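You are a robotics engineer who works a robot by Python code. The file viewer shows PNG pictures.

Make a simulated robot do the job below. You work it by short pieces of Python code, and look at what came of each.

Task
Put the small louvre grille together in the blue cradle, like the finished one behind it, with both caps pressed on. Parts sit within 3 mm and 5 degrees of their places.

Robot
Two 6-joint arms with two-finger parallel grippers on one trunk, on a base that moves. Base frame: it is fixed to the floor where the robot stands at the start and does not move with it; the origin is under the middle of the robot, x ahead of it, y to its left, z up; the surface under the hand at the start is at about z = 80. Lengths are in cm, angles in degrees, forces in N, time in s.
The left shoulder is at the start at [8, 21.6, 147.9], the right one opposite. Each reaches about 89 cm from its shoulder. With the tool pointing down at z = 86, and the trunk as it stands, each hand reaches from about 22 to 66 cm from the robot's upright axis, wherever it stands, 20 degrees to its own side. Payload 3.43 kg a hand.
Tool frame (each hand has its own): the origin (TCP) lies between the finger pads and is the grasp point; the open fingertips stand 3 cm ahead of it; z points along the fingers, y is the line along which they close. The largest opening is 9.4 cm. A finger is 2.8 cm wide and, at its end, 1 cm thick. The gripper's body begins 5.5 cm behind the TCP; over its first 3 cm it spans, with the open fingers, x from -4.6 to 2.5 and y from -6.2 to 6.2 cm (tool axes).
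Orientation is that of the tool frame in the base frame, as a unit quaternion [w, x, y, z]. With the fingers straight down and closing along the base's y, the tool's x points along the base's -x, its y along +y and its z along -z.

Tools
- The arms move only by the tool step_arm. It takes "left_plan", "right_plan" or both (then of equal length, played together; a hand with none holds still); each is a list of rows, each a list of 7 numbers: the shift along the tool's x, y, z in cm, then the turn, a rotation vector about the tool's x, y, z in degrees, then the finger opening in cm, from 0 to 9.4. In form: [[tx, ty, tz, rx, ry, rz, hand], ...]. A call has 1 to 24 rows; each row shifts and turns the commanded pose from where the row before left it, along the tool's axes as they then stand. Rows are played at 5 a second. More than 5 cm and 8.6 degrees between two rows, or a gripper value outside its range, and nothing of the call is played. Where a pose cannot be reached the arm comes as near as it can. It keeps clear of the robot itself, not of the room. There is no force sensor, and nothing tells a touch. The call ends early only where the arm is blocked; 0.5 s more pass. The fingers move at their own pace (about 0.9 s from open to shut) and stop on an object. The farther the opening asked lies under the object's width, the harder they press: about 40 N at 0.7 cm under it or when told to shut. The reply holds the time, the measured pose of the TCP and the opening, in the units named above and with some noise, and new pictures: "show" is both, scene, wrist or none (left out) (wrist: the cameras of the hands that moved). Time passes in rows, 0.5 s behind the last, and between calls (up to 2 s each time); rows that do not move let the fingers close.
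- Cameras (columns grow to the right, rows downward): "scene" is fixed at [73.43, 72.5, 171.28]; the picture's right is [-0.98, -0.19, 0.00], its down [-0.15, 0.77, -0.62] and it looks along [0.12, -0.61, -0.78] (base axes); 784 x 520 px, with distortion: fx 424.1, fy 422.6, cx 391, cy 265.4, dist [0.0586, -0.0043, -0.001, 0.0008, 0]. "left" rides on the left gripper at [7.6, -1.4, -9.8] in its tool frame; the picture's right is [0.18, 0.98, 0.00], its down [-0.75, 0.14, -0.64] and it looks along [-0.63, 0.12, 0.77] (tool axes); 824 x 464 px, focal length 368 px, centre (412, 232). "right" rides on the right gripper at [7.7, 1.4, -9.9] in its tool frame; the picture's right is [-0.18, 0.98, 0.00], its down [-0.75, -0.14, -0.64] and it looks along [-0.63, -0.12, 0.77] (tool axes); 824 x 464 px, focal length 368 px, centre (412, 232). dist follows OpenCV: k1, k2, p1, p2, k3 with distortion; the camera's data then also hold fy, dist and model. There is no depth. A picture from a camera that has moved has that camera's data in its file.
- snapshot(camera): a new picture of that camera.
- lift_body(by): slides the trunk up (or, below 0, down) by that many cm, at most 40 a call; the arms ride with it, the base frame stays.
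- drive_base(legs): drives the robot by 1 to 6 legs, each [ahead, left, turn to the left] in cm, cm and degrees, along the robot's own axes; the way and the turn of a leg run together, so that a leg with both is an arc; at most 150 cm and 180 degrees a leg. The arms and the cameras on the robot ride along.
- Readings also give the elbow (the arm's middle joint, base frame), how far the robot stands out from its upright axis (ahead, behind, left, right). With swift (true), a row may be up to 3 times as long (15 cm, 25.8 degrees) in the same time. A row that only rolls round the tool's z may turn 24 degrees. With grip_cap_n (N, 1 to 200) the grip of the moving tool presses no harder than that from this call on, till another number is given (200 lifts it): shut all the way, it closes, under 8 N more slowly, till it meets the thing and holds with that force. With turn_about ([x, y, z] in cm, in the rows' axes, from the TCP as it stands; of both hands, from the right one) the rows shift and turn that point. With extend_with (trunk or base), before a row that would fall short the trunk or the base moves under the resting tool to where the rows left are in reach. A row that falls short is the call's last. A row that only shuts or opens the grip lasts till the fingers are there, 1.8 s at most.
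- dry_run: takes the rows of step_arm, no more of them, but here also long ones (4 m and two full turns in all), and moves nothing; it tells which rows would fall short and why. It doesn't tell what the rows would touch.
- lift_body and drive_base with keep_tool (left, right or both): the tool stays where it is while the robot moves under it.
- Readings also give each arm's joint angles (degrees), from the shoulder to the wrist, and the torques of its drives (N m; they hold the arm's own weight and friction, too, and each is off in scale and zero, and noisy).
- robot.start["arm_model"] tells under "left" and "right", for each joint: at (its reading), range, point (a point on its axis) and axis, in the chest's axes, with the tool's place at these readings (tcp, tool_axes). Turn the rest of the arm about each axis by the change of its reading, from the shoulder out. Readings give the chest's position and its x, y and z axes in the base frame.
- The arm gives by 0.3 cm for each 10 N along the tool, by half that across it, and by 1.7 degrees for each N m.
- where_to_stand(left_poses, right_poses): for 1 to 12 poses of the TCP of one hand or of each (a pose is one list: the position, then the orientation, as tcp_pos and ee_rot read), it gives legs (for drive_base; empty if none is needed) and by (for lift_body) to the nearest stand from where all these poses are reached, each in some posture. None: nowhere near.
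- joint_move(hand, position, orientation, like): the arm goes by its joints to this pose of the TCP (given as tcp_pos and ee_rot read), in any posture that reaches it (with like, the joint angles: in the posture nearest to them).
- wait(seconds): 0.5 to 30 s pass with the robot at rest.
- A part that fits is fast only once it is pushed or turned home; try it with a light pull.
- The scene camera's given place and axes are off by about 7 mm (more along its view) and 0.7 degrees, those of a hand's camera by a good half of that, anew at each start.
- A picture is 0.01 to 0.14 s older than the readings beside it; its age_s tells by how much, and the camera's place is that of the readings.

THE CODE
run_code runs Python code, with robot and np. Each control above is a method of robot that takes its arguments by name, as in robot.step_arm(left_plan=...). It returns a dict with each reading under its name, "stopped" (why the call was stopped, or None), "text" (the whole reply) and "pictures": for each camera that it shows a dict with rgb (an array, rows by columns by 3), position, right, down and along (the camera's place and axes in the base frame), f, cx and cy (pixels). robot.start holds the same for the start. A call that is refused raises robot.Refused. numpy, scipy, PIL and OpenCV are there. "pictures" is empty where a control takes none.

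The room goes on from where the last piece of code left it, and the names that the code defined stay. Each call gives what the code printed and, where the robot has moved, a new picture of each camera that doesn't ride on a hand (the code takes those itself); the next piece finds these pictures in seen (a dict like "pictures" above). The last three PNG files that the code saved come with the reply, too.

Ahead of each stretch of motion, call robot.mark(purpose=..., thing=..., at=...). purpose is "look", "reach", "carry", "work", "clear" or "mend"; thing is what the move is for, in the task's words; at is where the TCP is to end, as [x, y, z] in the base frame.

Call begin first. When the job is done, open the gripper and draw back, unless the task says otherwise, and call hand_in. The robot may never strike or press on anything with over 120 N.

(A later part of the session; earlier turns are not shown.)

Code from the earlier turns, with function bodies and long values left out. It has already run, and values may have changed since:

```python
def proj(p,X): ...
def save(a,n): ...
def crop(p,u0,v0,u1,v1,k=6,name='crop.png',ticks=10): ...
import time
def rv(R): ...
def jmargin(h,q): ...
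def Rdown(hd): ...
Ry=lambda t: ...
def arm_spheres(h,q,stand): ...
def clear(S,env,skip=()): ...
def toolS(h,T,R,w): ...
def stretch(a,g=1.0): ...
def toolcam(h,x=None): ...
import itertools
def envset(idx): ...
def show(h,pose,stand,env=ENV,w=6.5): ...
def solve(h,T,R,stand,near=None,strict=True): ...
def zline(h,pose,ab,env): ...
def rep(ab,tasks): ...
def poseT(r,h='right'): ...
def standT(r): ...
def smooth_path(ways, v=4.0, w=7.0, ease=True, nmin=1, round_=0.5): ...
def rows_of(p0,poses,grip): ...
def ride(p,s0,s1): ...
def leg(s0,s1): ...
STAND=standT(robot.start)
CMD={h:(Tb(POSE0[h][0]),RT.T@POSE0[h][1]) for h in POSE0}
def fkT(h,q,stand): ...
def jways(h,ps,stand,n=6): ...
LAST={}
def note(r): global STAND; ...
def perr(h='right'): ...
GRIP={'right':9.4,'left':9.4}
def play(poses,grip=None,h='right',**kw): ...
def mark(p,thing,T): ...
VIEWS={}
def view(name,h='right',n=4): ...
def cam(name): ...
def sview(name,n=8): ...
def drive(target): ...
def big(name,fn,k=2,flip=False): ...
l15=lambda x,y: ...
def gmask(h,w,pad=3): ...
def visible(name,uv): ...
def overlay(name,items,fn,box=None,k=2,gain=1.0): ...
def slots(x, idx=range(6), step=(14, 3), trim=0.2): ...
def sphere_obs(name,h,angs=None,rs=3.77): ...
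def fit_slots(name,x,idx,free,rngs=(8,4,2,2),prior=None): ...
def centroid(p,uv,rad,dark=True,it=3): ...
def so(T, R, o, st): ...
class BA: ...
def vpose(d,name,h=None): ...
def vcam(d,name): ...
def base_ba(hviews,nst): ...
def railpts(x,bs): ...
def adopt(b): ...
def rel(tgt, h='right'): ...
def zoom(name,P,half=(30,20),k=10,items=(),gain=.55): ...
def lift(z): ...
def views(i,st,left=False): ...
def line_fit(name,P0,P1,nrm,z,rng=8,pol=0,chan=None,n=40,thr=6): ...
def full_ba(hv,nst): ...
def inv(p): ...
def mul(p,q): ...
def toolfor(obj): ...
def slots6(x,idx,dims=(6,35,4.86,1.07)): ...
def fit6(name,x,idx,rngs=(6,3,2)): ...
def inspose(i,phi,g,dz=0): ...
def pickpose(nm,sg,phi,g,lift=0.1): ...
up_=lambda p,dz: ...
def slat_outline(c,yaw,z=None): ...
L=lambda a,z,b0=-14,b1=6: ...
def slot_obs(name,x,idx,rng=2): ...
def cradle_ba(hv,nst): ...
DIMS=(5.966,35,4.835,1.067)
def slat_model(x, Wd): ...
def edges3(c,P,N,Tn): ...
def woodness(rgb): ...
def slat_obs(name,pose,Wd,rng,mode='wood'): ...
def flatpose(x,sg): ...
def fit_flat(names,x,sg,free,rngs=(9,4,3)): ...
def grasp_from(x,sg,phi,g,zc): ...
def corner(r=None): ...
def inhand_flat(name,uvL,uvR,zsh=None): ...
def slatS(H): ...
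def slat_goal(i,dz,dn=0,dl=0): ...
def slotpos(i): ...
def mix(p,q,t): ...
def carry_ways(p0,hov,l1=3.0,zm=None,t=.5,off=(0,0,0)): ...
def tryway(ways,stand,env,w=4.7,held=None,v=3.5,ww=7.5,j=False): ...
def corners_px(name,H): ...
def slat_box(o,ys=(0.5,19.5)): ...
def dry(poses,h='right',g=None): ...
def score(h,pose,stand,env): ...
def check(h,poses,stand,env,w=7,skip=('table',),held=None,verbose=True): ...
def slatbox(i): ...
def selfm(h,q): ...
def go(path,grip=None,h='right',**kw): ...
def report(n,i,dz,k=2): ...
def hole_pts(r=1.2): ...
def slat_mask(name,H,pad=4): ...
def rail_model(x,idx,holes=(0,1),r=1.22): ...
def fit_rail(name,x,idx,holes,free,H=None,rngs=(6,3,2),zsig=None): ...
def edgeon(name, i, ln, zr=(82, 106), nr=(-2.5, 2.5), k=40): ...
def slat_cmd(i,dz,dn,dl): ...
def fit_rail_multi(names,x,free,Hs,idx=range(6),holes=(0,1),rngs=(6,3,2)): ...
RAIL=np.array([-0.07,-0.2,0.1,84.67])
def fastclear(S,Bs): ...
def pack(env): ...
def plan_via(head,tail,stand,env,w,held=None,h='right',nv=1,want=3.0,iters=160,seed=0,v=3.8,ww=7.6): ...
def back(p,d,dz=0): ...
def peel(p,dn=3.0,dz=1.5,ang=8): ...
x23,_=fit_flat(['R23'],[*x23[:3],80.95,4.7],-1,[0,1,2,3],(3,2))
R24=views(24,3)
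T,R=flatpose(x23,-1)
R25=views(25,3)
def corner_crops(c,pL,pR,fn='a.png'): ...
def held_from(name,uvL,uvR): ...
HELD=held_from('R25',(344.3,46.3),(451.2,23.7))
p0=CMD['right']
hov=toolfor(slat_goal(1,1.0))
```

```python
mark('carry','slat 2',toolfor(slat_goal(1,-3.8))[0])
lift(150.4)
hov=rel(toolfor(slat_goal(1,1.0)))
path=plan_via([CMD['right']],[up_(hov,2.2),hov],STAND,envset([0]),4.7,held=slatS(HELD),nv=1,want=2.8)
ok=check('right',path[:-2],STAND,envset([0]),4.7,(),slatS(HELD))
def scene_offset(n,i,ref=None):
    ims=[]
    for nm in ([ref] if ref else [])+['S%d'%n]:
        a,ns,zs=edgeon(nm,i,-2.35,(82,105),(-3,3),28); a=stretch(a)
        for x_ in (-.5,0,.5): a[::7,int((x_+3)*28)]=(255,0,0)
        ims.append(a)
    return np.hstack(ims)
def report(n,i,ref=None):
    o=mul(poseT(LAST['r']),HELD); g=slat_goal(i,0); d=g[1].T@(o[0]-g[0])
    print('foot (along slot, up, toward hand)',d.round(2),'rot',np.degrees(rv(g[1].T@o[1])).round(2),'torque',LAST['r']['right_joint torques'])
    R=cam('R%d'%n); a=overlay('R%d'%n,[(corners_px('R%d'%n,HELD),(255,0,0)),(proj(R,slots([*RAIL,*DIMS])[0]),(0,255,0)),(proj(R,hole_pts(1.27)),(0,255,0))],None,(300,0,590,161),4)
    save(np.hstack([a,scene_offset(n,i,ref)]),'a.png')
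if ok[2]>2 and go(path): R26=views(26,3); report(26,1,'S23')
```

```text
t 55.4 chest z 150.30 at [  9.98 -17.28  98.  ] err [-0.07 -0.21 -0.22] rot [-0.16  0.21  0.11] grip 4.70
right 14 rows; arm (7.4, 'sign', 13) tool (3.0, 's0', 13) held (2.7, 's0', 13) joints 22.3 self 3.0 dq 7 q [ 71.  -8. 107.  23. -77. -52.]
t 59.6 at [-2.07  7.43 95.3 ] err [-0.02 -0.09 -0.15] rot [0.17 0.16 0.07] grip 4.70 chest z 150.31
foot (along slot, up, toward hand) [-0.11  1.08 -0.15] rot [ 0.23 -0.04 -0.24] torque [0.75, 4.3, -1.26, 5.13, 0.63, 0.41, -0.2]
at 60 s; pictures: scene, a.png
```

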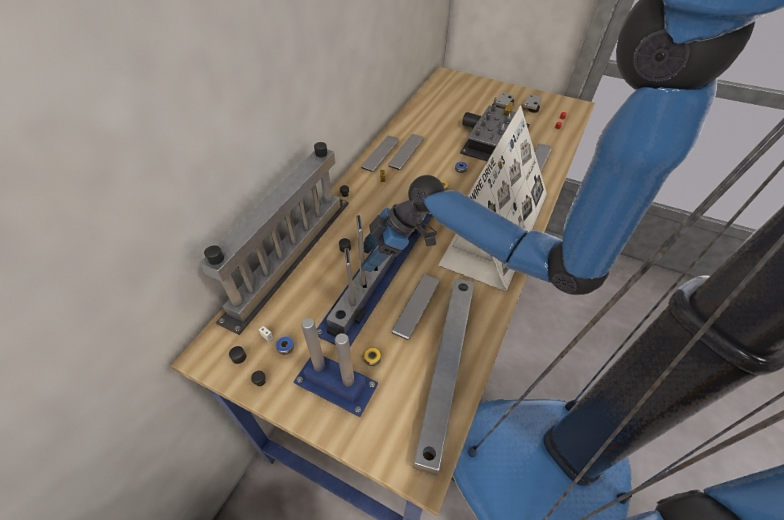

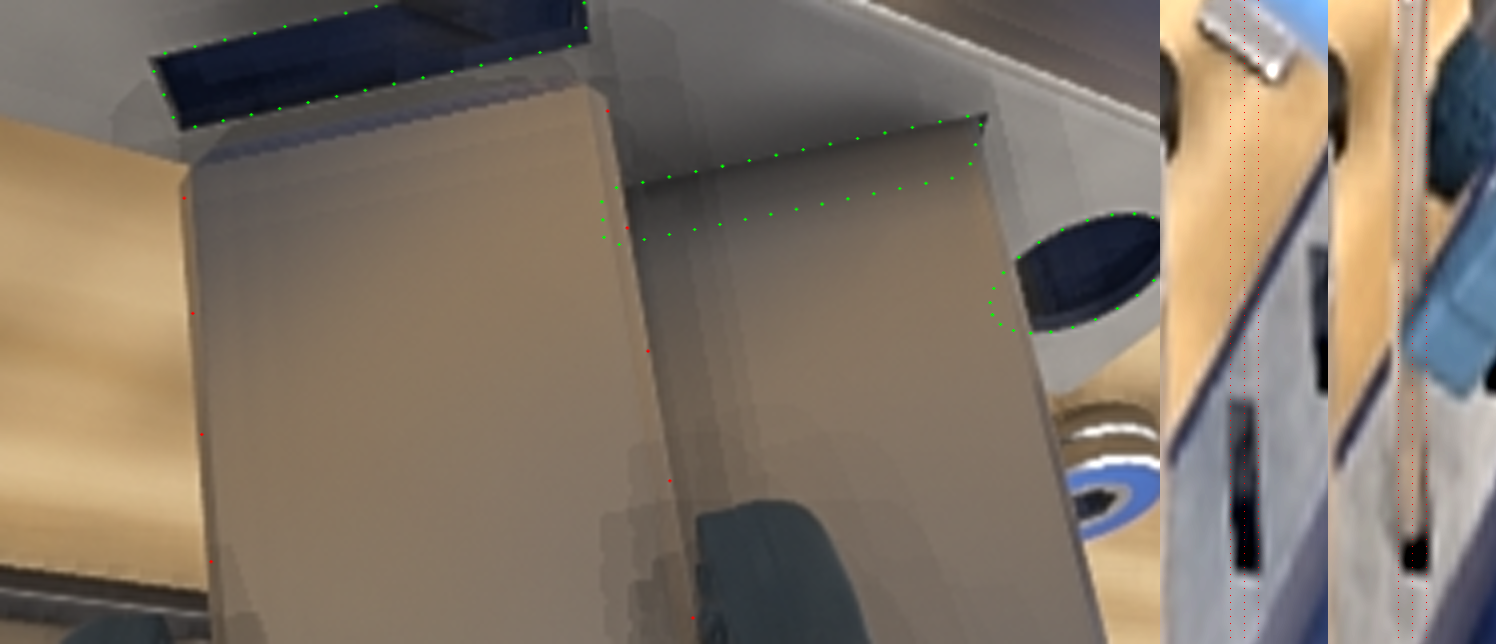

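```python
def local_rail(name,i,holes=()):
    x=fit_rail_multi([name],[*RAIL,1.27],[0,1],[HELD],[j for j in (i-1,i,i+1) if 0<=j<6 and j>=i],holes,(5,3,2)); g=slat_goal(i,0); d=g[1].T@np.r_[x[:2]-RAIL[:2],0]; print('slot offset along, toward hand',d[[0,2]].round(2)); return d[2],d[0]
dn,dl=local_rail('R26',1)
go([slat_cmd(1,d,dn*.5,dl) for d in (0.8,0.1,-0.7)]); R27=views(27,3); report(27,1)
```

```text
['R26'] [-0.067, -0.173, 0.1, 84.67, 1.27] [42] 0.15
slot offset along, toward hand [-0.02 -0.02]
t 60.5 at [-2.25  7.31 93.7 ] err [-0.14 -0.11  0.02] rot [ 0.03 -0.24 -0.03] grip 4.70 chest z 150.31
foot (along slot, up, toward hand) [-0.01 -0.52  0.06] rot [ 0.24 -0.11  0.35] torque [1.33, 5.01, -0.56, 5.13, 0.64, 0.44, -0.14]
at 61 s; pictures: scene, a.png
```

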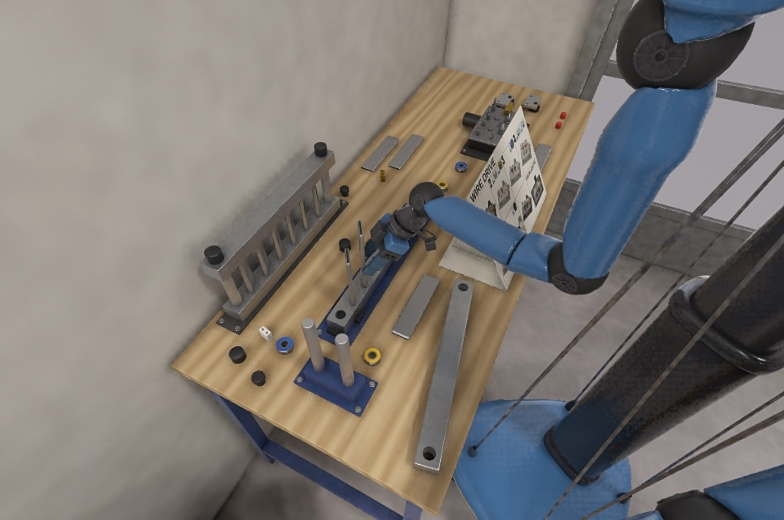

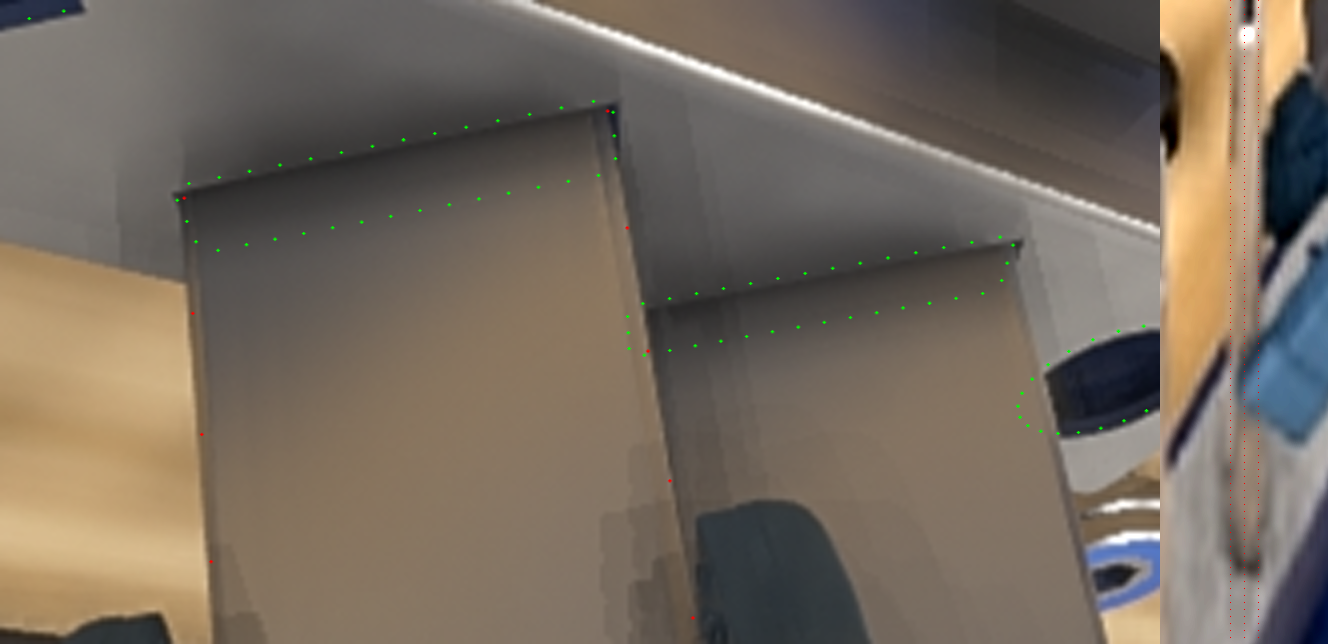

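```python
T,R=CMD['right']
go([(T+[0,0,-d],R) for d in (0.8,1.8,2.7,3.2,3.5)]); R28=views(28,3); report(28,1)
PHI,G=60,9.6; pk=pickpose('S5',-1,PHI,G); pre=up_(pk,3.2)
print('I2',[round(score('right',inspose(2,60,g_,0),STAND,envset([0,1])),1) for g_ in (9.6,10.5,11.5)],'pick',[round(score('right',up_(pk,d),STAND,envset([0,1])),1) for d in (0,3.2)])
p0=up_(CMD['right'],0.3)
path=plan_via([p0,peel(p0)],[up_(pre,2),pre],STAND,envset([0,1]),6.4,nv=2,iters=260)
ok=check('right',path,STAND,envset([0,1]),6.4); check('right',path[3:],STAND,envset([0,1]),6.4); t=dry([p0]+path); print(t)
print(np.array([p[0] for p in path]).round(1).tolist())
```

```text
t 61.8 at [-2.21  7.29 90.42] err [-0.1  -0.13  0.24] rot [ 0.12 -0.19 -0.  ] grip 4.70 chest z 150.20
foot (along slot, up, toward hand) [ 0.01 -3.8   0.04] rot [ 0.26 -0.08  0.24] torque [1.49, 3.5, -0.3, 3.86, 0.51, 0.48, -0.28]
I2 [2.4, 2.7, 3.1] pick [3.4, 3.4]
right 17 rows; arm (3.4, 'p2', 16) tool (0.9, 's1', 0) held (99, '') joints 10.6 self 2.0 dq 7 q [  22.    3.   59.  -46. -102.  -47.]
right 14 rows; arm (3.4, 'p2', 13) tool (3.1, 's1', 1) held (99, '') joints 10.6 self 2.1 dq 7 q [  22.    3.   59.  -46. -102.  -47.]
every row is in reach
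[[-2.8, 7.0, 91.0], [-4.2, 6.1, 92.0], [-5.2, 5.8, 92.1], [-6.1, 5.8, 91.8], [-6.9, 5.8, 91.5], [-7.8, 5.8, 91.2], [-8.6, 5.8, 90.9], [-9.2, 5.9, 90.7], [-9.6, 6.1, 90.5], [-10.2, 6.4, 90.2], [-10.9, 6.8, 89.8], [-11.7, 7.1, 89.4], [-12.5, 7.5, 89.0], [-13.2, 7.9, 88.6], [-14.0, 8.3, 88.1], [-14.4, 8.5, 86.8], [-14.5, 8.5, 86.0]]
at 62 s; pictures: scene, a.png
```

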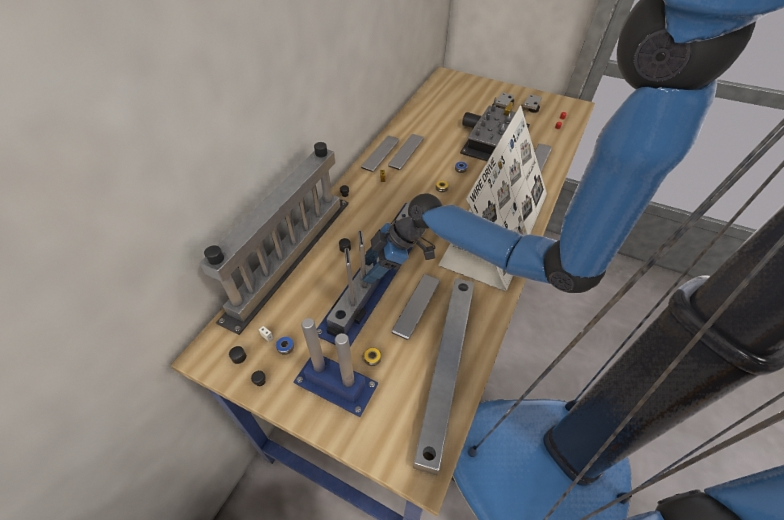

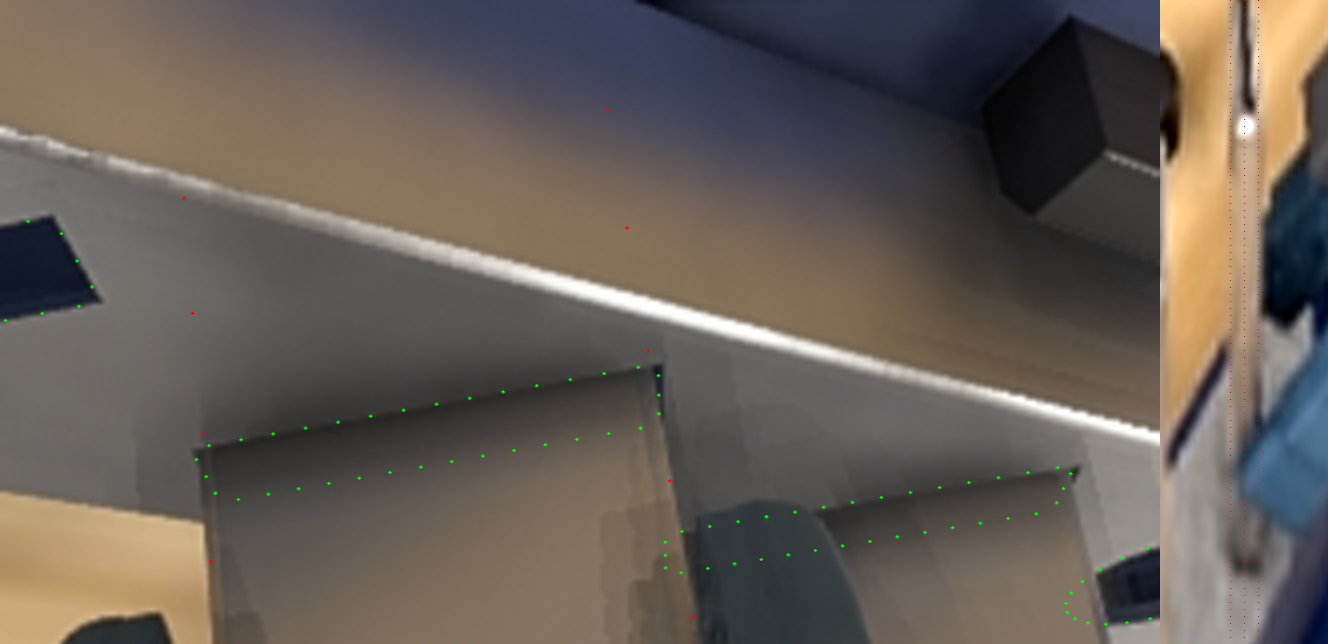

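```python
mark('clear','slat 2',peel(p0)[0]); play([p0,p0],[4.7,6.4])
mark('reach','slat 3',pk[0]); go(path,6.4); R29=views(29,3)
x29,_=fit_flat(['R29'],[-14.5,-3.1,0.1,80.8,4.7],-1,[0,1,2,3],(12,5,3,2))
T,R=flatpose(x29,-1); overlay('R29',[(proj(R29,slat_model(None,4.7)[0]@R.T+T),(255,0,0))],'a.png',k=1.5);
```

```text
t 62.5 at [-2.2   7.43 90.48] err [-0.09  0.01 -0.  ] rot [-0.08  0.24  0.  ] grip 6.41 chest z 150.27
t 66.5 at [-14.61   8.36  86.  ] err [-0.14 -0.16  0.04] rot [-0.04  0.26 -0.02] grip 6.41 chest z 150.28
['R29'] [-14.361, -3.04, 0.021, 80.829, 4.7] 108 0.26
at 66 s; pictures: scene, a.png
```

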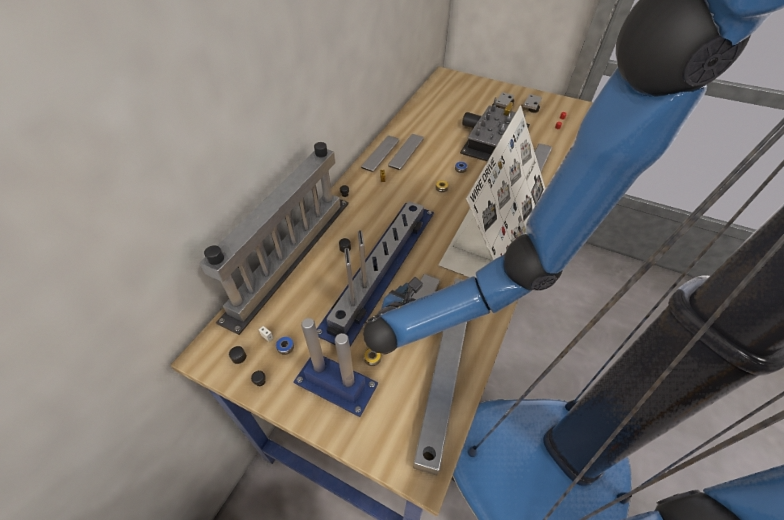

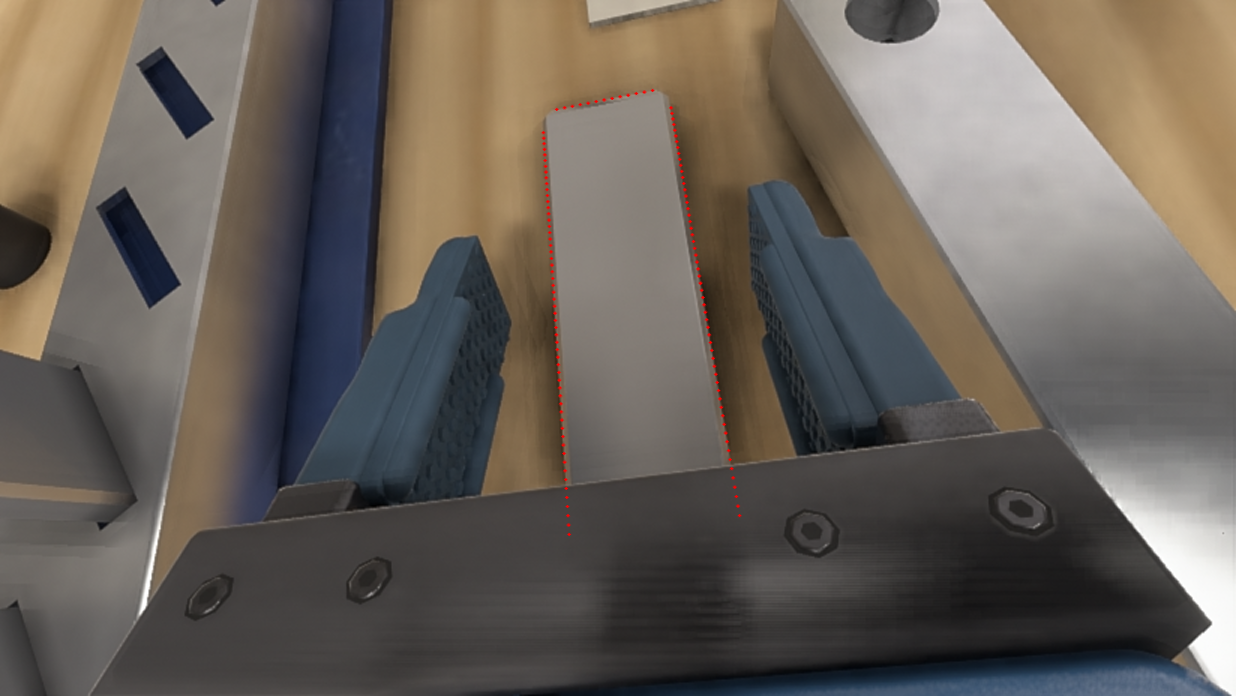

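```python
def descend(x,sg,n,st,deep=0.8):
    tg=grasp_from(x,sg,PHI,G,x[3]-deep); c_=rel(tg)
    go([up_(c_,1.9),up_(c_,0.7),up_(c_,0.15),c_],6.0); print('corner',corner(),LAST['r']['right_joint torques'],'miss',poseT(LAST['r'])[0]-tg[0])
    views(n,st); y,_=fit_flat(['R%d'%n],x,sg,[0,2,3],(5,3,2)); d=y[3]-corner()[2]; print('corner below shoulder %.2f'%d); return y,d
def close_slat(n,st):
    play([CMD['right']],3.4); c=views(n,st); v=VIEWS['R%d'%n]
    H=(np.array([-1.4,0,3])+np.array([np.cos(np.radians(PHI)),0,np.sin(np.radians(PHI))])*G,None)
    s=np.array([np.cos(np.radians(PHI)),0,np.sin(np.radians(PHI))]); nn=np.array([np.sin(np.radians(PHI)),0,-np.cos(np.radians(PHI))])
    P=[np.array([-1.4,sg*2.35,3])+s*(G-.5)+nn*.8 for sg in (-1,1)]; uv=proj(toolcam('right'),P); print(uv); corner_crops(c,*uv)
x30,d=descend(x29,-1,30,3)
if 0.65<d<0.95: close_slat(31,3)
```

```text
t 67.7 at [-14.38   8.52  82.78] err [-0.16 -0.1   0.08] rot [-0.21  0.1  -0.01] grip 5.97 chest z 150.28
corner [-14.37   6.62  80.07] [1.87, 7.02, -0.62, 1.65, -0.61, -0.87, -0.23] miss [-0.01  0.07  0.04]
['R30'] [-14.39, -3.04, 0.02, 80.894, 4.7] 102 0.21
corner below shoulder 0.82
t 68.8 at [-14.38   8.54  82.77] err [-0.16 -0.08  0.07] rot [-0.14  0.12  0.16] grip 4.74 chest z 150.28
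[[346.89  28.94]
 [445.93   7.28]]
at 69 s; pictures: scene, a.png
```

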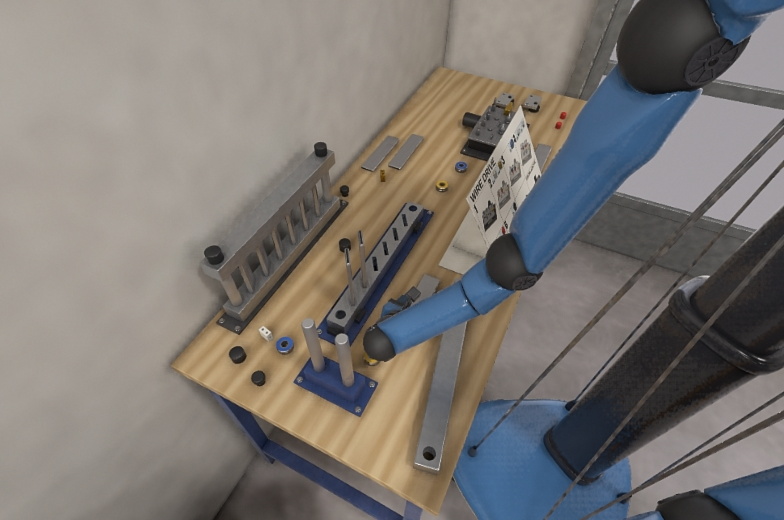

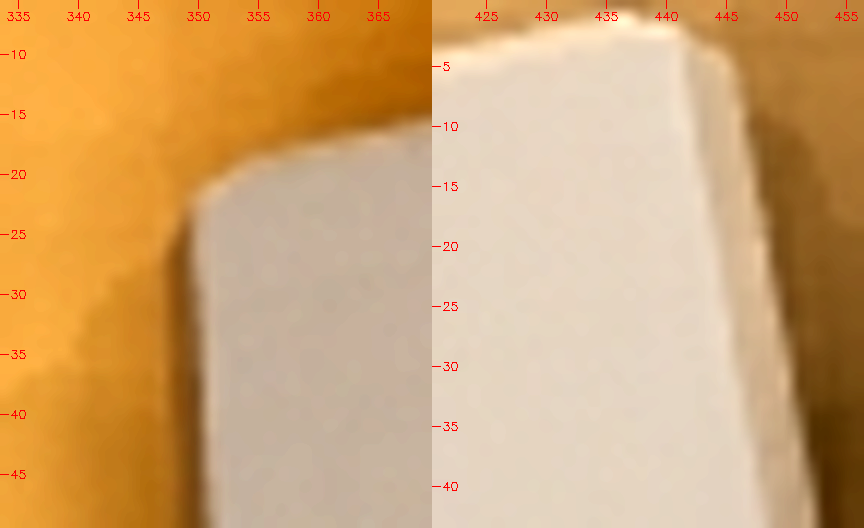

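```python
def held_from(name,uvL,uvR):
    H=inhand_flat(name,uvL,uvR); return H[0]-0.18*H[1][:,2]-0.08*H[1][:,1],H[1]
HELD=held_from('R31',(346.9,26.8),(445.9,4.2))
p0=CMD['right']; hov=rel(toolfor(slat_goal(2,1.0))); env=envset([0,1])
path=plan_via([p0,up_(p0,3.0)],[up_(hov,2.0),hov],STAND,env,4.7,held=slatS(HELD),nv=2,want=2.8,iters=300)
ok=check('right',path[2:-2],STAND,env,4.7,(),slatS(HELD)); check('right',[toolfor(slat_goal(2,d)) for d in (1,-4.1)]+[peel(toolfor(slat_goal(2,-3.8)))],STAND,env,6.4)
print(dry(path)); print(np.array([p[0] for p in path]).round(1).tolist())
```

```text
shoulder z from width 80.93
g 9.70 yaw vs tool -0.13 end square 0.61 corner below shoulder 0.87
right 13 rows; arm (5.3, 'p2', 0) tool (2.9, 'sign', 11) held (2.6, 'brail', 12) joints 13.8 self 2.4 dq 9 q [ 77.  -5. 108.  21. -87. -55.]
right 3 rows; arm (2.5, 'sign', 1) tool (2.7, 's1', 0) held (99, '') joints 27.7 self 4.5 dq 10 q [ 79.  -5. 101.  18. -84. -56.]
every row is in reach
[[-14.2, 8.6, 83.8], [-14.0, 8.3, 85.9], [-13.5, 7.7, 87.4], [-12.9, 7.1, 88.7], [-12.4, 6.4, 90.0], [-11.8, 5.7, 91.3], [-11.3, 5.0, 92.6], [-10.6, 4.4, 94.0], [-9.4, 3.8, 95.8], [-8.1, 3.2, 97.8], [-6.8, 2.7, 99.3], [-5.7, 2.4, 99.5], [-4.6, 2.2, 99.5], [-3.5, 1.9, 99.4], [-2.5, 1.7, 99.2], [-1.9, 1.6, 98.1], [-1.8, 1.6, 97.3]]
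at 69 s; pictures: scene
```

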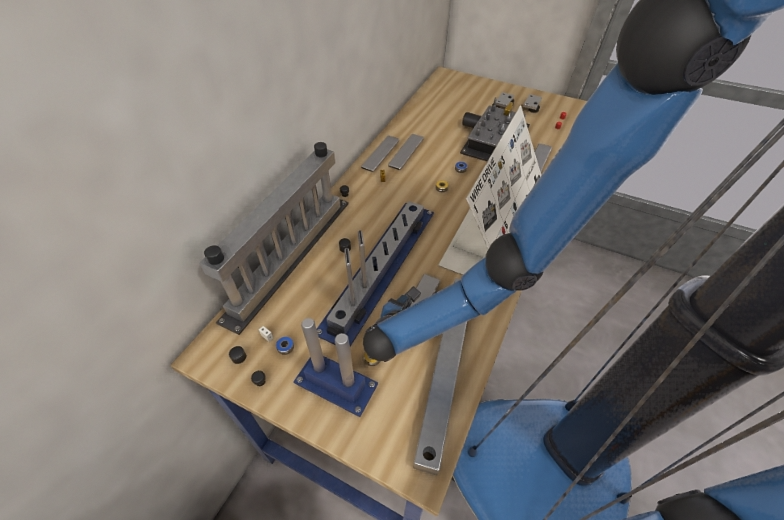

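```python
mark('carry','slat 3',toolfor(slat_goal(2,-3.8))[0])
go(path); R32=views(32,3); report(32,2,'S31'); print(LAST['r']['right_grip_width'])
```

```text
t 72.7 at [-1.98  1.37 97.14] err [-0.2  -0.19 -0.14] rot [-0.43 -0.09 -0.08] grip 4.74 chest z 150.28
foot (along slot, up, toward hand) [0.15 0.79 0.09] rot [ 0.   -0.25  0.36] torque [0.86, 5.35, -0.22, 5.01, 0.64, 0.28, -0.18]
4.74
at 73 s; pictures: scene, a.png
```

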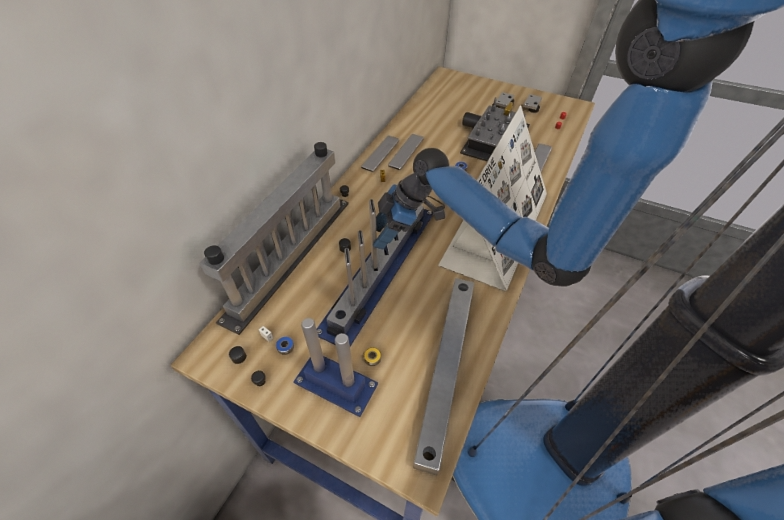

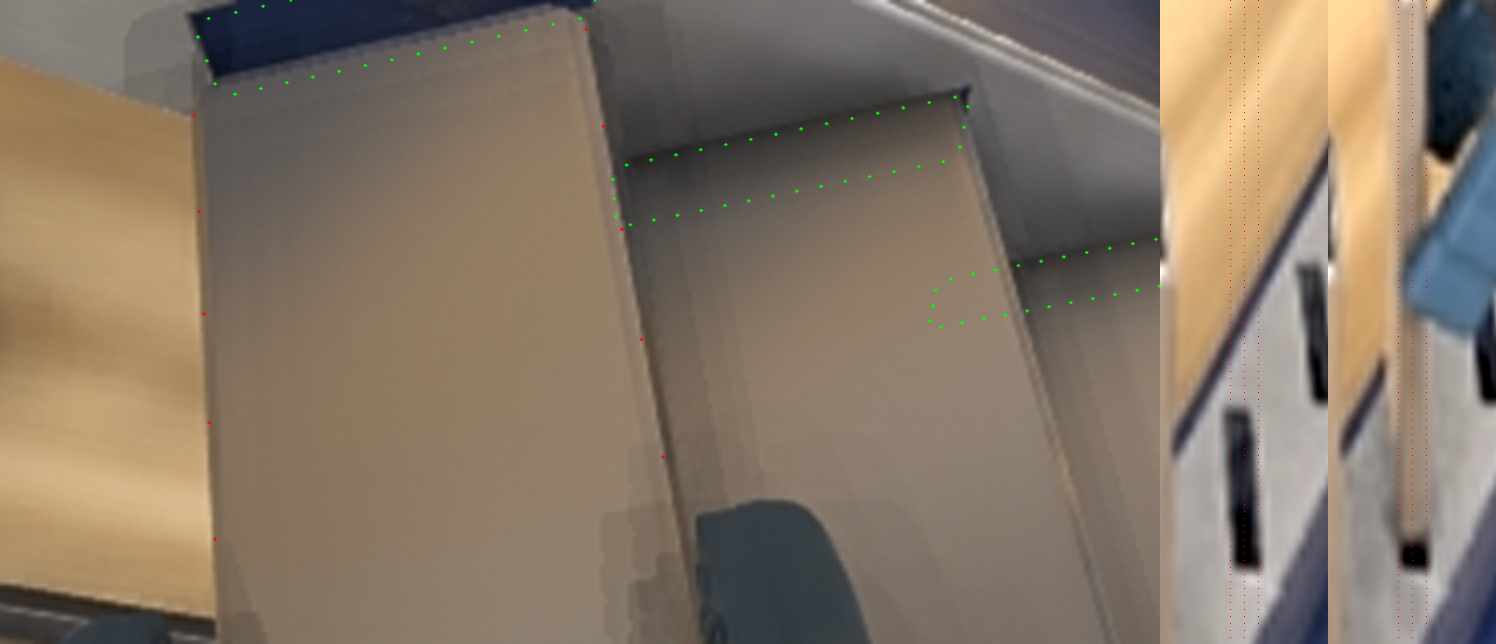

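```python
go([slat_cmd(2,d,0.06,0.0) for d in (0.6,0.0,-0.7)]); R33=views(33,3); report(33,2)
```

```text
t 73.5 at [-2.    1.51 95.7 ] err [-0.2  -0.12 -0.09] rot [-0.26  0.17 -0.39] grip 4.74 chest z 150.34
foot (along slot, up, toward hand) [-0.1  -0.65  0.04] rot [-0.11 -0.31 -0.28] torque [0.33, 6.36, -0.75, 5.67, 0.96, 0.45, -0.13]
at 74 s; pictures: scene, a.png
```

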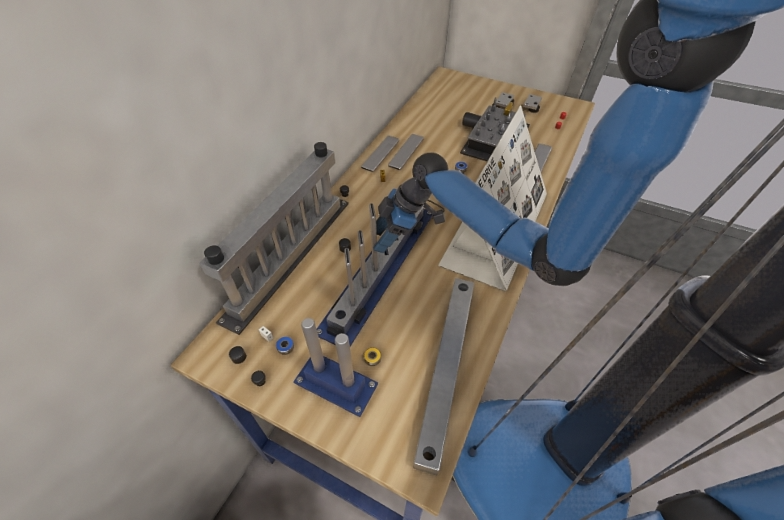

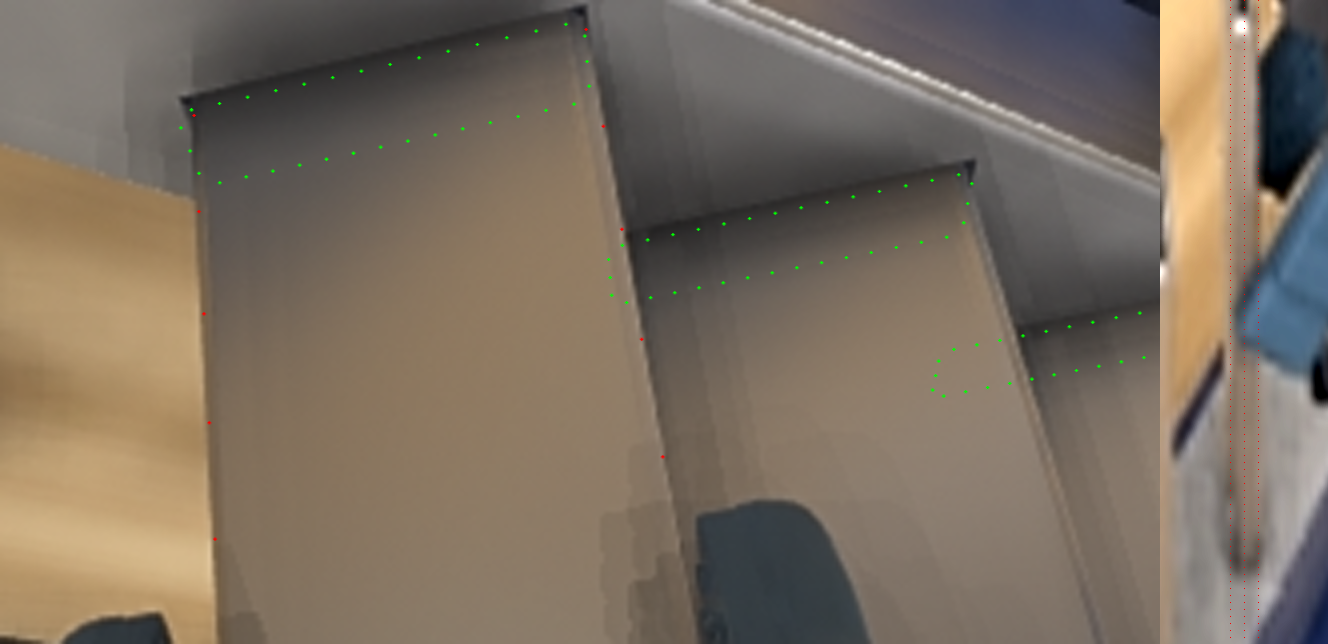

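```python
T,R=CMD['right']
go([(T+[0,0,-d],R) for d in (0.8,1.8,2.7,3.2,3.45)]); R34=views(34,3); report(34,2)
ZS=np.arange(126,151,3); PHI,G=58,12
TK={'S4+':([up_(pickpose('S4',1,PHI,G),d) for d in (0,2)],[]),'S4-':([up_(pickpose('S4',-1,PHI,G),d) for d in (0,2)],[]),'S3+':([up_(pickpose('S3',1,PHI,G),d) for d in (0,2)],[]),'S3-':([up_(pickpose('S3',-1,PHI,G),d) for d in (0,2)],[]),
    'S6+':([up_(pickpose('S6',1,PHI,G),d) for d in (0,2)],[])}
for i in (3,4,5): TK['I%d'%i]=([inspose(i,PHI,G,d) for d in (0,6)],list(range(i)))
cands=list(itertools.product((-54,-58,-63),(-75,-68,-61,-54,-47,-40),(0,15,30,45,60)))
def fscore(pose,stand,Bs,h='right'):
    q=solve(h,*pose,stand)
    if q is None: return -9
    return min(fastclear(arm_spheres(h,q,stand),Bs),jmargin(h,q)/1.5,(q[2]-12)/3,selfm(h,q)*2.5)
t0=time.time(); TAB={}
for k,(ps,e_) in TK.items():
    Bs=pack({n:v for n,v in envset(e_).items() if n!='wall'})
    TAB[k]=np.array([[min(fscore(p,(*c,z),Bs) for p in ps) for z in ZS] for c in cands])
print(time.time()-t0)
def best(keys,n=5):
    m=np.min([TAB[k].max(1) for k in keys],0)
    for i in np.argsort(-m)[:n]: print(cands[i],{k:(TAB[k][i].max().round(1).item(),int(ZS[TAB[k][i].argmax()])) for k in TAB if TAB[k][i].max()>0})
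best(['S4+','S3+','S6+','I3','I4','I5']); print(); best(['S4+','S3+','I3','I4']); print(); best(['S6+','I5'])
```

```text
t 74.8 at [-2.04  1.37 92.58] err [-0.23 -0.25  0.24] rot [-0.34  0.01 -0.32] grip 4.74 chest z 150.32
foot (along slot, up, toward hand) [ 0.02 -3.77  0.13] rot [-0.02 -0.23 -0.13] torque [1.23, 5.01, -0.56, 2.91, 0.65, 0.51, -0.17]
14.502488613128662
(-54, -54, 30) {'S4+': (4.4, 135), 'S3+': (4.1, 126), 'I3': (1.8, 138), 'I4': (3.4, 147), 'I5': (2.5, 150)}
(-58, -61, 45) {'S4+': (4.8, 135), 'S3+': (1.5, 126), 'I3': (2.2, 132), 'I4': (3.3, 144), 'I5': (3.1, 150)}
(-54, -75, 30) {'S4+': (4.7, 132), 'S6+': (6.0, 150)}
(-54, -75, 0) {'S6+': (6.4, 150)}
(-54, -68, 15) {'S4+': (2.4, 126), 'S6+': (5.4, 150)}

(-58, -61, 60) {'S4+': (4.2, 138), 'S3+': (3.4, 129), 'I3': (3.1, 144), 'I4': (3.0, 150), 'I5': (1.2, 150)}
(-54, -61, 60) {'S4+': (6.3, 141), 'S3+': (4.9, 132), 'I3': (3.8, 147), 'I4': (2.7, 150), 'I5': (0.9, 150)}
(-58, -54, 45) {'S4+': (5.3, 135), 'S3+': (2.8, 126), 'I3': (2.7, 144), 'I4': (2.8, 150), 'I5': (1.1, 150)}
(-54, -54, 45) {'S4+': (5.1, 138), 'S3+': (4.6, 132), 'I3': (3.4, 147), 'I4': (2.4, 150), 'I5': (0.8, 150)}
(-54, -47, 30) {'S4+': (4.9, 135), 'S3+': (4.2, 126), 'I3': (2.9, 147), 'I4': (2.1, 150), 'I5': (0.7, 150)}

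(-58, -47, 0) {'S6+': (6.4, 150), 'I4': (0.9, 132), 'I5': (3.0, 144)}
(-54, -47, 0) {'S6+': (6.4, 150), 'I4': (1.9, 138), 'I5': (2.8, 147)}
(-63, -47, 15) {'S6+': (6.4, 150), 'I4': (1.7, 138), 'I5': (2.8, 147)}
(-58, -47, 15) {'S6+': (4.5, 150), 'I3': (0.5, 132), 'I4': (2.6, 144), 'I5': (2.7, 150)}
(-58, -40, 0) {'S6+': (6.1, 150), 'I3': (1.7, 135), 'I4': (2.3, 144), 'I5': (2.7, 150)}
at 75 s; pictures: scene, a.png
```

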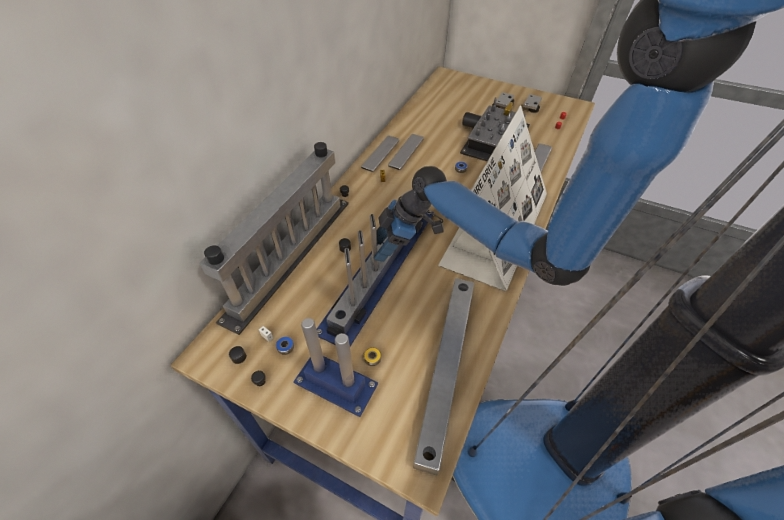

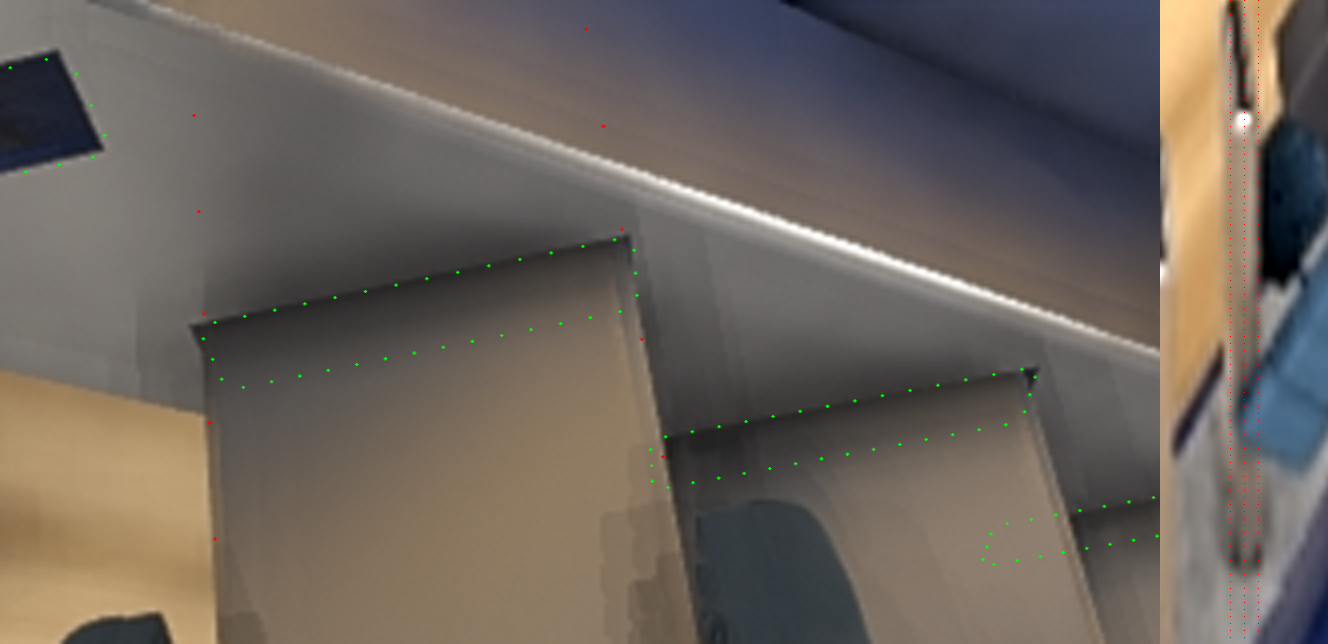

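```python
env3=envset([0,1,2]); C1=(-54,-62,56,STAND[3]); lg,sp=leg(STAND,C1); print(lg)
p0=up_(CMD['right'],0.3)
for tr in [(np.array([0.5,-3,103.]),Rdown(10)),(np.array([1,-3,101.]),Rdown(10)),(np.array([1,-3,103.]),Ry(np.radians(-10))@Rdown(0))]:
    check('right',[ride(tr,STAND,s) for s in sp],sp,env3,6.4); print('   ends',ride(tr,STAND,C1)[0])
CMD['left']=poseT(LAST['r'],'left'); ql=solve('left',*CMD['left'],STAND); print(ql)
qt=np.array([-17,2,132,0,-112,-2.]); lt=fkT('left',qt,STAND); print(lt[0],ride(lt,STAND,C1)[0])
lp=smooth_path([fkT('left',ql+(qt-ql)*t,STAND) for t in np.linspace(0,1,7)],v=4); check('left',lp,STAND,env3,9.4); print(dry(lp,'left'))
check('left',[ride(lt,STAND,s) for s in sp+[(*C1[:3],z) for z in (140,130)]],sp+[(*C1[:3],z) for z in (140,130)],env3,9.4)
cands=list(itertools.product((-54,-58,-63,-68),(-60,-54,-48,-42,-36),(15,22,30,38,45))); ZS=np.array([138,141,144,147,150]); TAB={}
for k in ('S6+','I5'):
    ps,e_=TK[k]; Bs=pack(envset(e_)); TAB[k]=np.array([[min(fscore(p,(*c,z),Bs) for p in ps) for z in ZS] for c in cands])
best(['S6+','I5'],8)
```

```text
[-57.14310466992055, -48.01313645772385, -1.9407029337842516]
right 16 rows; arm (3.6, 'sign', 8) tool (-0.5, 's2', 0) held (99, '') joints 4.3 self 15.1 dq 0 q [  72.   12.   98.   -0. -111.  -24.]
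   ends [  9.06 -79.22 103.  ]
right 16 rows; arm (3.3, 'sign', 8) tool (-0.7, 's2', 0) held (99, '') joints 8.0 self 15.1 dq 0 q [  72.   12.   95.   -0. -107.  -24.]
   ends [  9.56 -79.24 101.  ]
right 16 rows; arm (3.2, 'sign', 10) tool (-0.3, 's2', 0) held (99, '') joints 13.0 self 12.5 dq 0 q [  73.    8.  104.    3. -102.  -14.]
   ends [  9.56 -79.24 103.  ]
[ -17.25   33.32   75.57   -0.06 -108.66   -1.74]
[-48.4   55.21 114.66] [-37.84 -19.39 114.66]
left 6 rows; arm (5.2, 'fence', 0) tool (8.9, 'fence', 5) held (99, '') joints 3.0 self 1.6 dq 14 q [ -17.    2.  132.    0. -112.   -2.]
every row is in reach
left 18 rows; arm (5.4, 'fence', 0) tool (4.7, 'sign', 17) held (99, '') joints 3.0 self 2.8 dq 0 q [ -17.    2.  132.    0. -112.   -2.]
(-68, -48, 30) {'S6+': (6.4, 150), 'I5': (3.3, 150)}
(-63, -48, 22) {'S6+': (5.7, 150), 'I5': (3.2, 150)}
(-58, -48, 15) {'S6+': (5.0, 150), 'I5': (3.1, 150)}
(-68, -42, 15) {'S6+': (5.6, 150), 'I5': (2.7, 147)}
(-63, -54, 30) {'S6+': (6.4, 150), 'I5': (2.7, 147)}
(-68, -42, 22) {'S6+': (6.3, 150), 'I5': (2.7, 150)}
(-63, -54, 38) {'S6+': (3.9, 150), 'I5': (2.6, 150)}
(-68, -54, 45) {'S6+': (4.9, 150), 'I5': (2.6, 150)}
at 75 s; pictures: scene
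```

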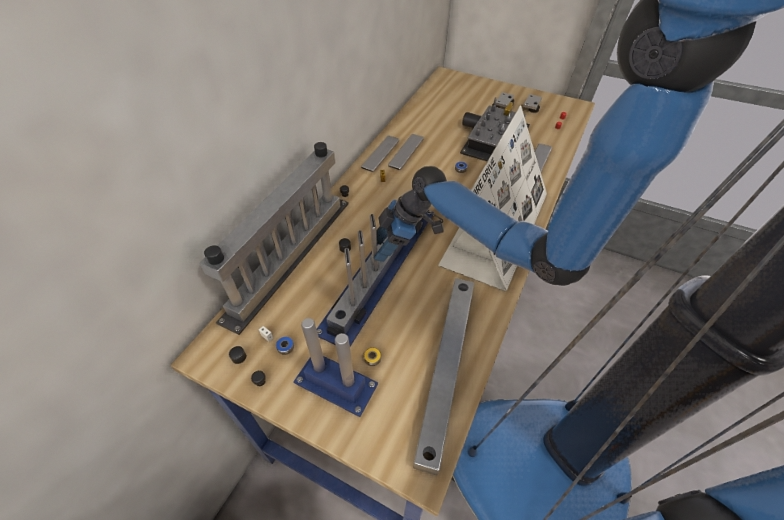

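```python
tr=(np.array([3.,0,107.5]),Ry(np.radians(-16))@Rdown(5))
check('right',[ride(tr,STAND,s) for s in sp],sp,env3,6.4); print(ride(tr,STAND,C1)[0])
path=plan_via([p0,peel(p0,3.0,2.5,4)],[tr],STAND,env3,6.4,nv=1,want=2.8,iters=250); check('right',path,STAND,env3,6.4); check('right',path[2:],STAND,env3,6.4); print(dry([p0]+path))
print(np.array([p[0] for p in path]).round(1).tolist())
qt=np.array([-15,2,132,0,-112,-2.]); lt=fkT('left',qt,STAND); n=len(path)
lp=[fkT('left',ql+(qt-ql)*t,STAND) for t in (lambda s:np.cumsum(s)/s.sum())(np.minimum(1,np.minimum(np.arange(n)+.75,n-np.arange(n)-.25)/2.2))]
check('left',lp,STAND,env3,9.4); print(dry(lp,'left'),np.abs(np.array(rows_of(CMD['left'],lp,9.4))).max(0))
```

```text
right 16 rows; arm (3.8, 'sign', 11) tool (3.9, 's2', 0) held (99, '') joints 11.8 self 12.7 dq 0 q [  69.    9.  110.    3. -103.  -15.]
[ 11.66 -76.31 107.5 ]
right 13 rows; arm (2.8, 'sign', 0) tool (0.8, 's2', 0) held (99, '') joints 5.3 self 1.0 dq 10 q [  69.    9.  110.    3. -103.  -15.]
right 11 rows; arm (6.4, 'sign', 0) tool (2.0, 's2', 8) held (99, '') joints 5.3 self 1.0 dq 10 q [  69.    9.  110.    3. -103.  -15.]
every row is in reach
[[-2.5, 1.2, 93.5], [-4.3, 0.7, 95.1], [-6.3, 1.9, 96.4], [-8.4, 3.7, 97.5], [-10.4, 5.6, 98.5], [-12.3, 7.3, 99.5], [-12.3, 7.7, 100.7], [-9.6, 6.4, 102.0], [-6.6, 4.9, 103.3], [-3.5, 3.3, 104.7], [-0.5, 1.8, 106.0], [2.0, 0.5, 107.0], [3.0, 0.0, 107.5]]
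left 13 rows; arm (4.5, 'fence', 11) tool (8.0, 'fence', 12) held (99, '') joints 3.0 self 1.5 dq 5 q [ -15.    2.  132.    0. -112.   -2.]
every row is in reach [1.41 0.15 1.38 0.13 1.93 0.18 9.4 ]
at 75 s; pictures: scene
```

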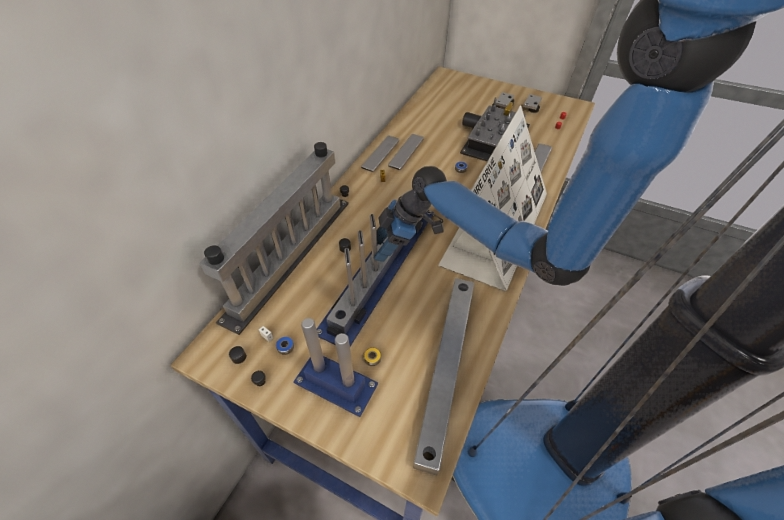

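```python
pl=peel(p0,2.8,2.0,8)
for via,tr in [((np.array([-2.2,-3.0,101.]),Ry(np.radians(-17))@Rdown(25)),(np.array([2.,-3.5,107]),Ry(np.radians(-15))@Rdown(10))),
               ((np.array([-1.5,-4.0,100.]),Ry(np.radians(-17))@Rdown(28)),(np.array([2.5,-5,106]),Ry(np.radians(-14))@Rdown(15)))]:
    path=smooth_path([p0,pl,via,tr],v=3.5,w=7); check('right',path[2:],STAND,env3,6.4); check('right',[ride(tr,STAND,s) for s in sp],sp,env3,6.4)
    print([clear(toolS('right',*p,6.4),env3) for p in path])
```

```text
right 5 rows; arm (6.2, 'sign', 0) tool (0.2, 's2', 2) held (99, '') joints 11.3 self 5.7 dq 8 q [  74.    9.  110.    4. -104.  -25.]
right 16 rows; arm (3.9, 'sign', 10) tool (2.9, 's2', 0) held (99, '') joints 11.3 self 13.0 dq 0 q [  74.    9.  110.    4. -104.  -25.]
[(0.9, 's2'), (1.6, 's2'), (1.9, 's2'), (1.6, 's2'), (0.2, 's2'), (1.9, 's2'), (2.9, 's2')]
right 5 rows; arm (5.7, 'sign', 0) tool (0.8, 's2', 2) held (99, '') joints 12.4 self 6.1 dq 6 q [  76.   10.  106.    4. -103.  -32.]
right 16 rows; arm (3.8, 'sign', 10) tool (2.7, 's2', 0) held (99, '') joints 12.4 self 13.9 dq 0 q [  76.   10.  106.    4. -103.  -32.]
[(0.9, 's2'), (1.6, 's2'), (1.9, 's2'), (1.8, 's2'), (0.8, 's2'), (2.0, 's2'), (2.7, 's2')]
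at 75 s; pictures: none, as the robot has not moved
```

```python
pl=peel(p0,3.2,2.0,9); via=(np.array([-3.2,-5.0,100.5]),Ry(np.radians(-16))@Rdown(30)); tr=(np.array([1.5,-6.5,106.5]),Ry(np.radians(-15))@Rdown(18))
path=smooth_path([p0,pl,via,tr],v=2.6,w=7); ok=check('right',path[2:],STAND,env3,6.4); ok2=check('right',[ride(tr,STAND,s) for s in sp],sp,env3,6.4)
print([clear(toolS('right',*p,6.4),env3) for p in path]); n=len(path)
lp=[fkT('left',ql+(qt-ql)*t,STAND) for t in (lambda s:np.cumsum(s)/s.sum())(np.minimum(1,np.minimum(np.arange(n)+.75,n-np.arange(n)-.25)/2.2))]
def play2(rp,lp,gr,gl):
    rr,lr=rows_of(CMD['right'],rp,gr),rows_of(CMD['left'],lp,gl); t=robot.dry_run(right_plan=rr,left_plan=lr)['text']
    if not t.startswith('every'): print('NOT PLAYED',t); return None
    r=robot.step_arm(right_plan=rr,left_plan=lr); CMD['right'],CMD['left']=rp[-1],lp[-1]; GRIP['right'],GRIP['left']=rr[-1][6],lr[-1][6]; note(r)
    print('t %.1f'%r['t'],perr('right'),'|',perr('left')); return r
if ok[1]>1.9 and ok2[0]>3 and dry([p0]+path).startswith('every'):
    mark('clear','slat 3',tr[0]); play([p0,p0],[4.7,6.4])
    r=play2(path,lp,6.4,9.4); R35=views(35,3); big('R35','a.png',1.5)
```

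```text
right 7 rows; arm (4.9, 'sign', 0) tool (1.1, 'sign', 1) held (99, '') joints 12.0 self 5.3 dq 4 q [  79.    9.  108.    5. -103.  -37.]
right 16 rows; arm (3.9, 'sign', 10) tool (4.1, 's2', 0) held (99, '') joints 12.0 self 13.5 dq 0 q [  79.    9.  108.    5. -103.  -37.]
[(0.8, 's2'), (1.8, 's2'), (2.0, 'sign'), (1.1, 'sign'), (1.8, 'sign'), (3.2, 's2'), (2.6, 's2'), (3.5, 's2'), (4.1, 's2')]
at 75 s; pictures: none, as the robot has not moved
```

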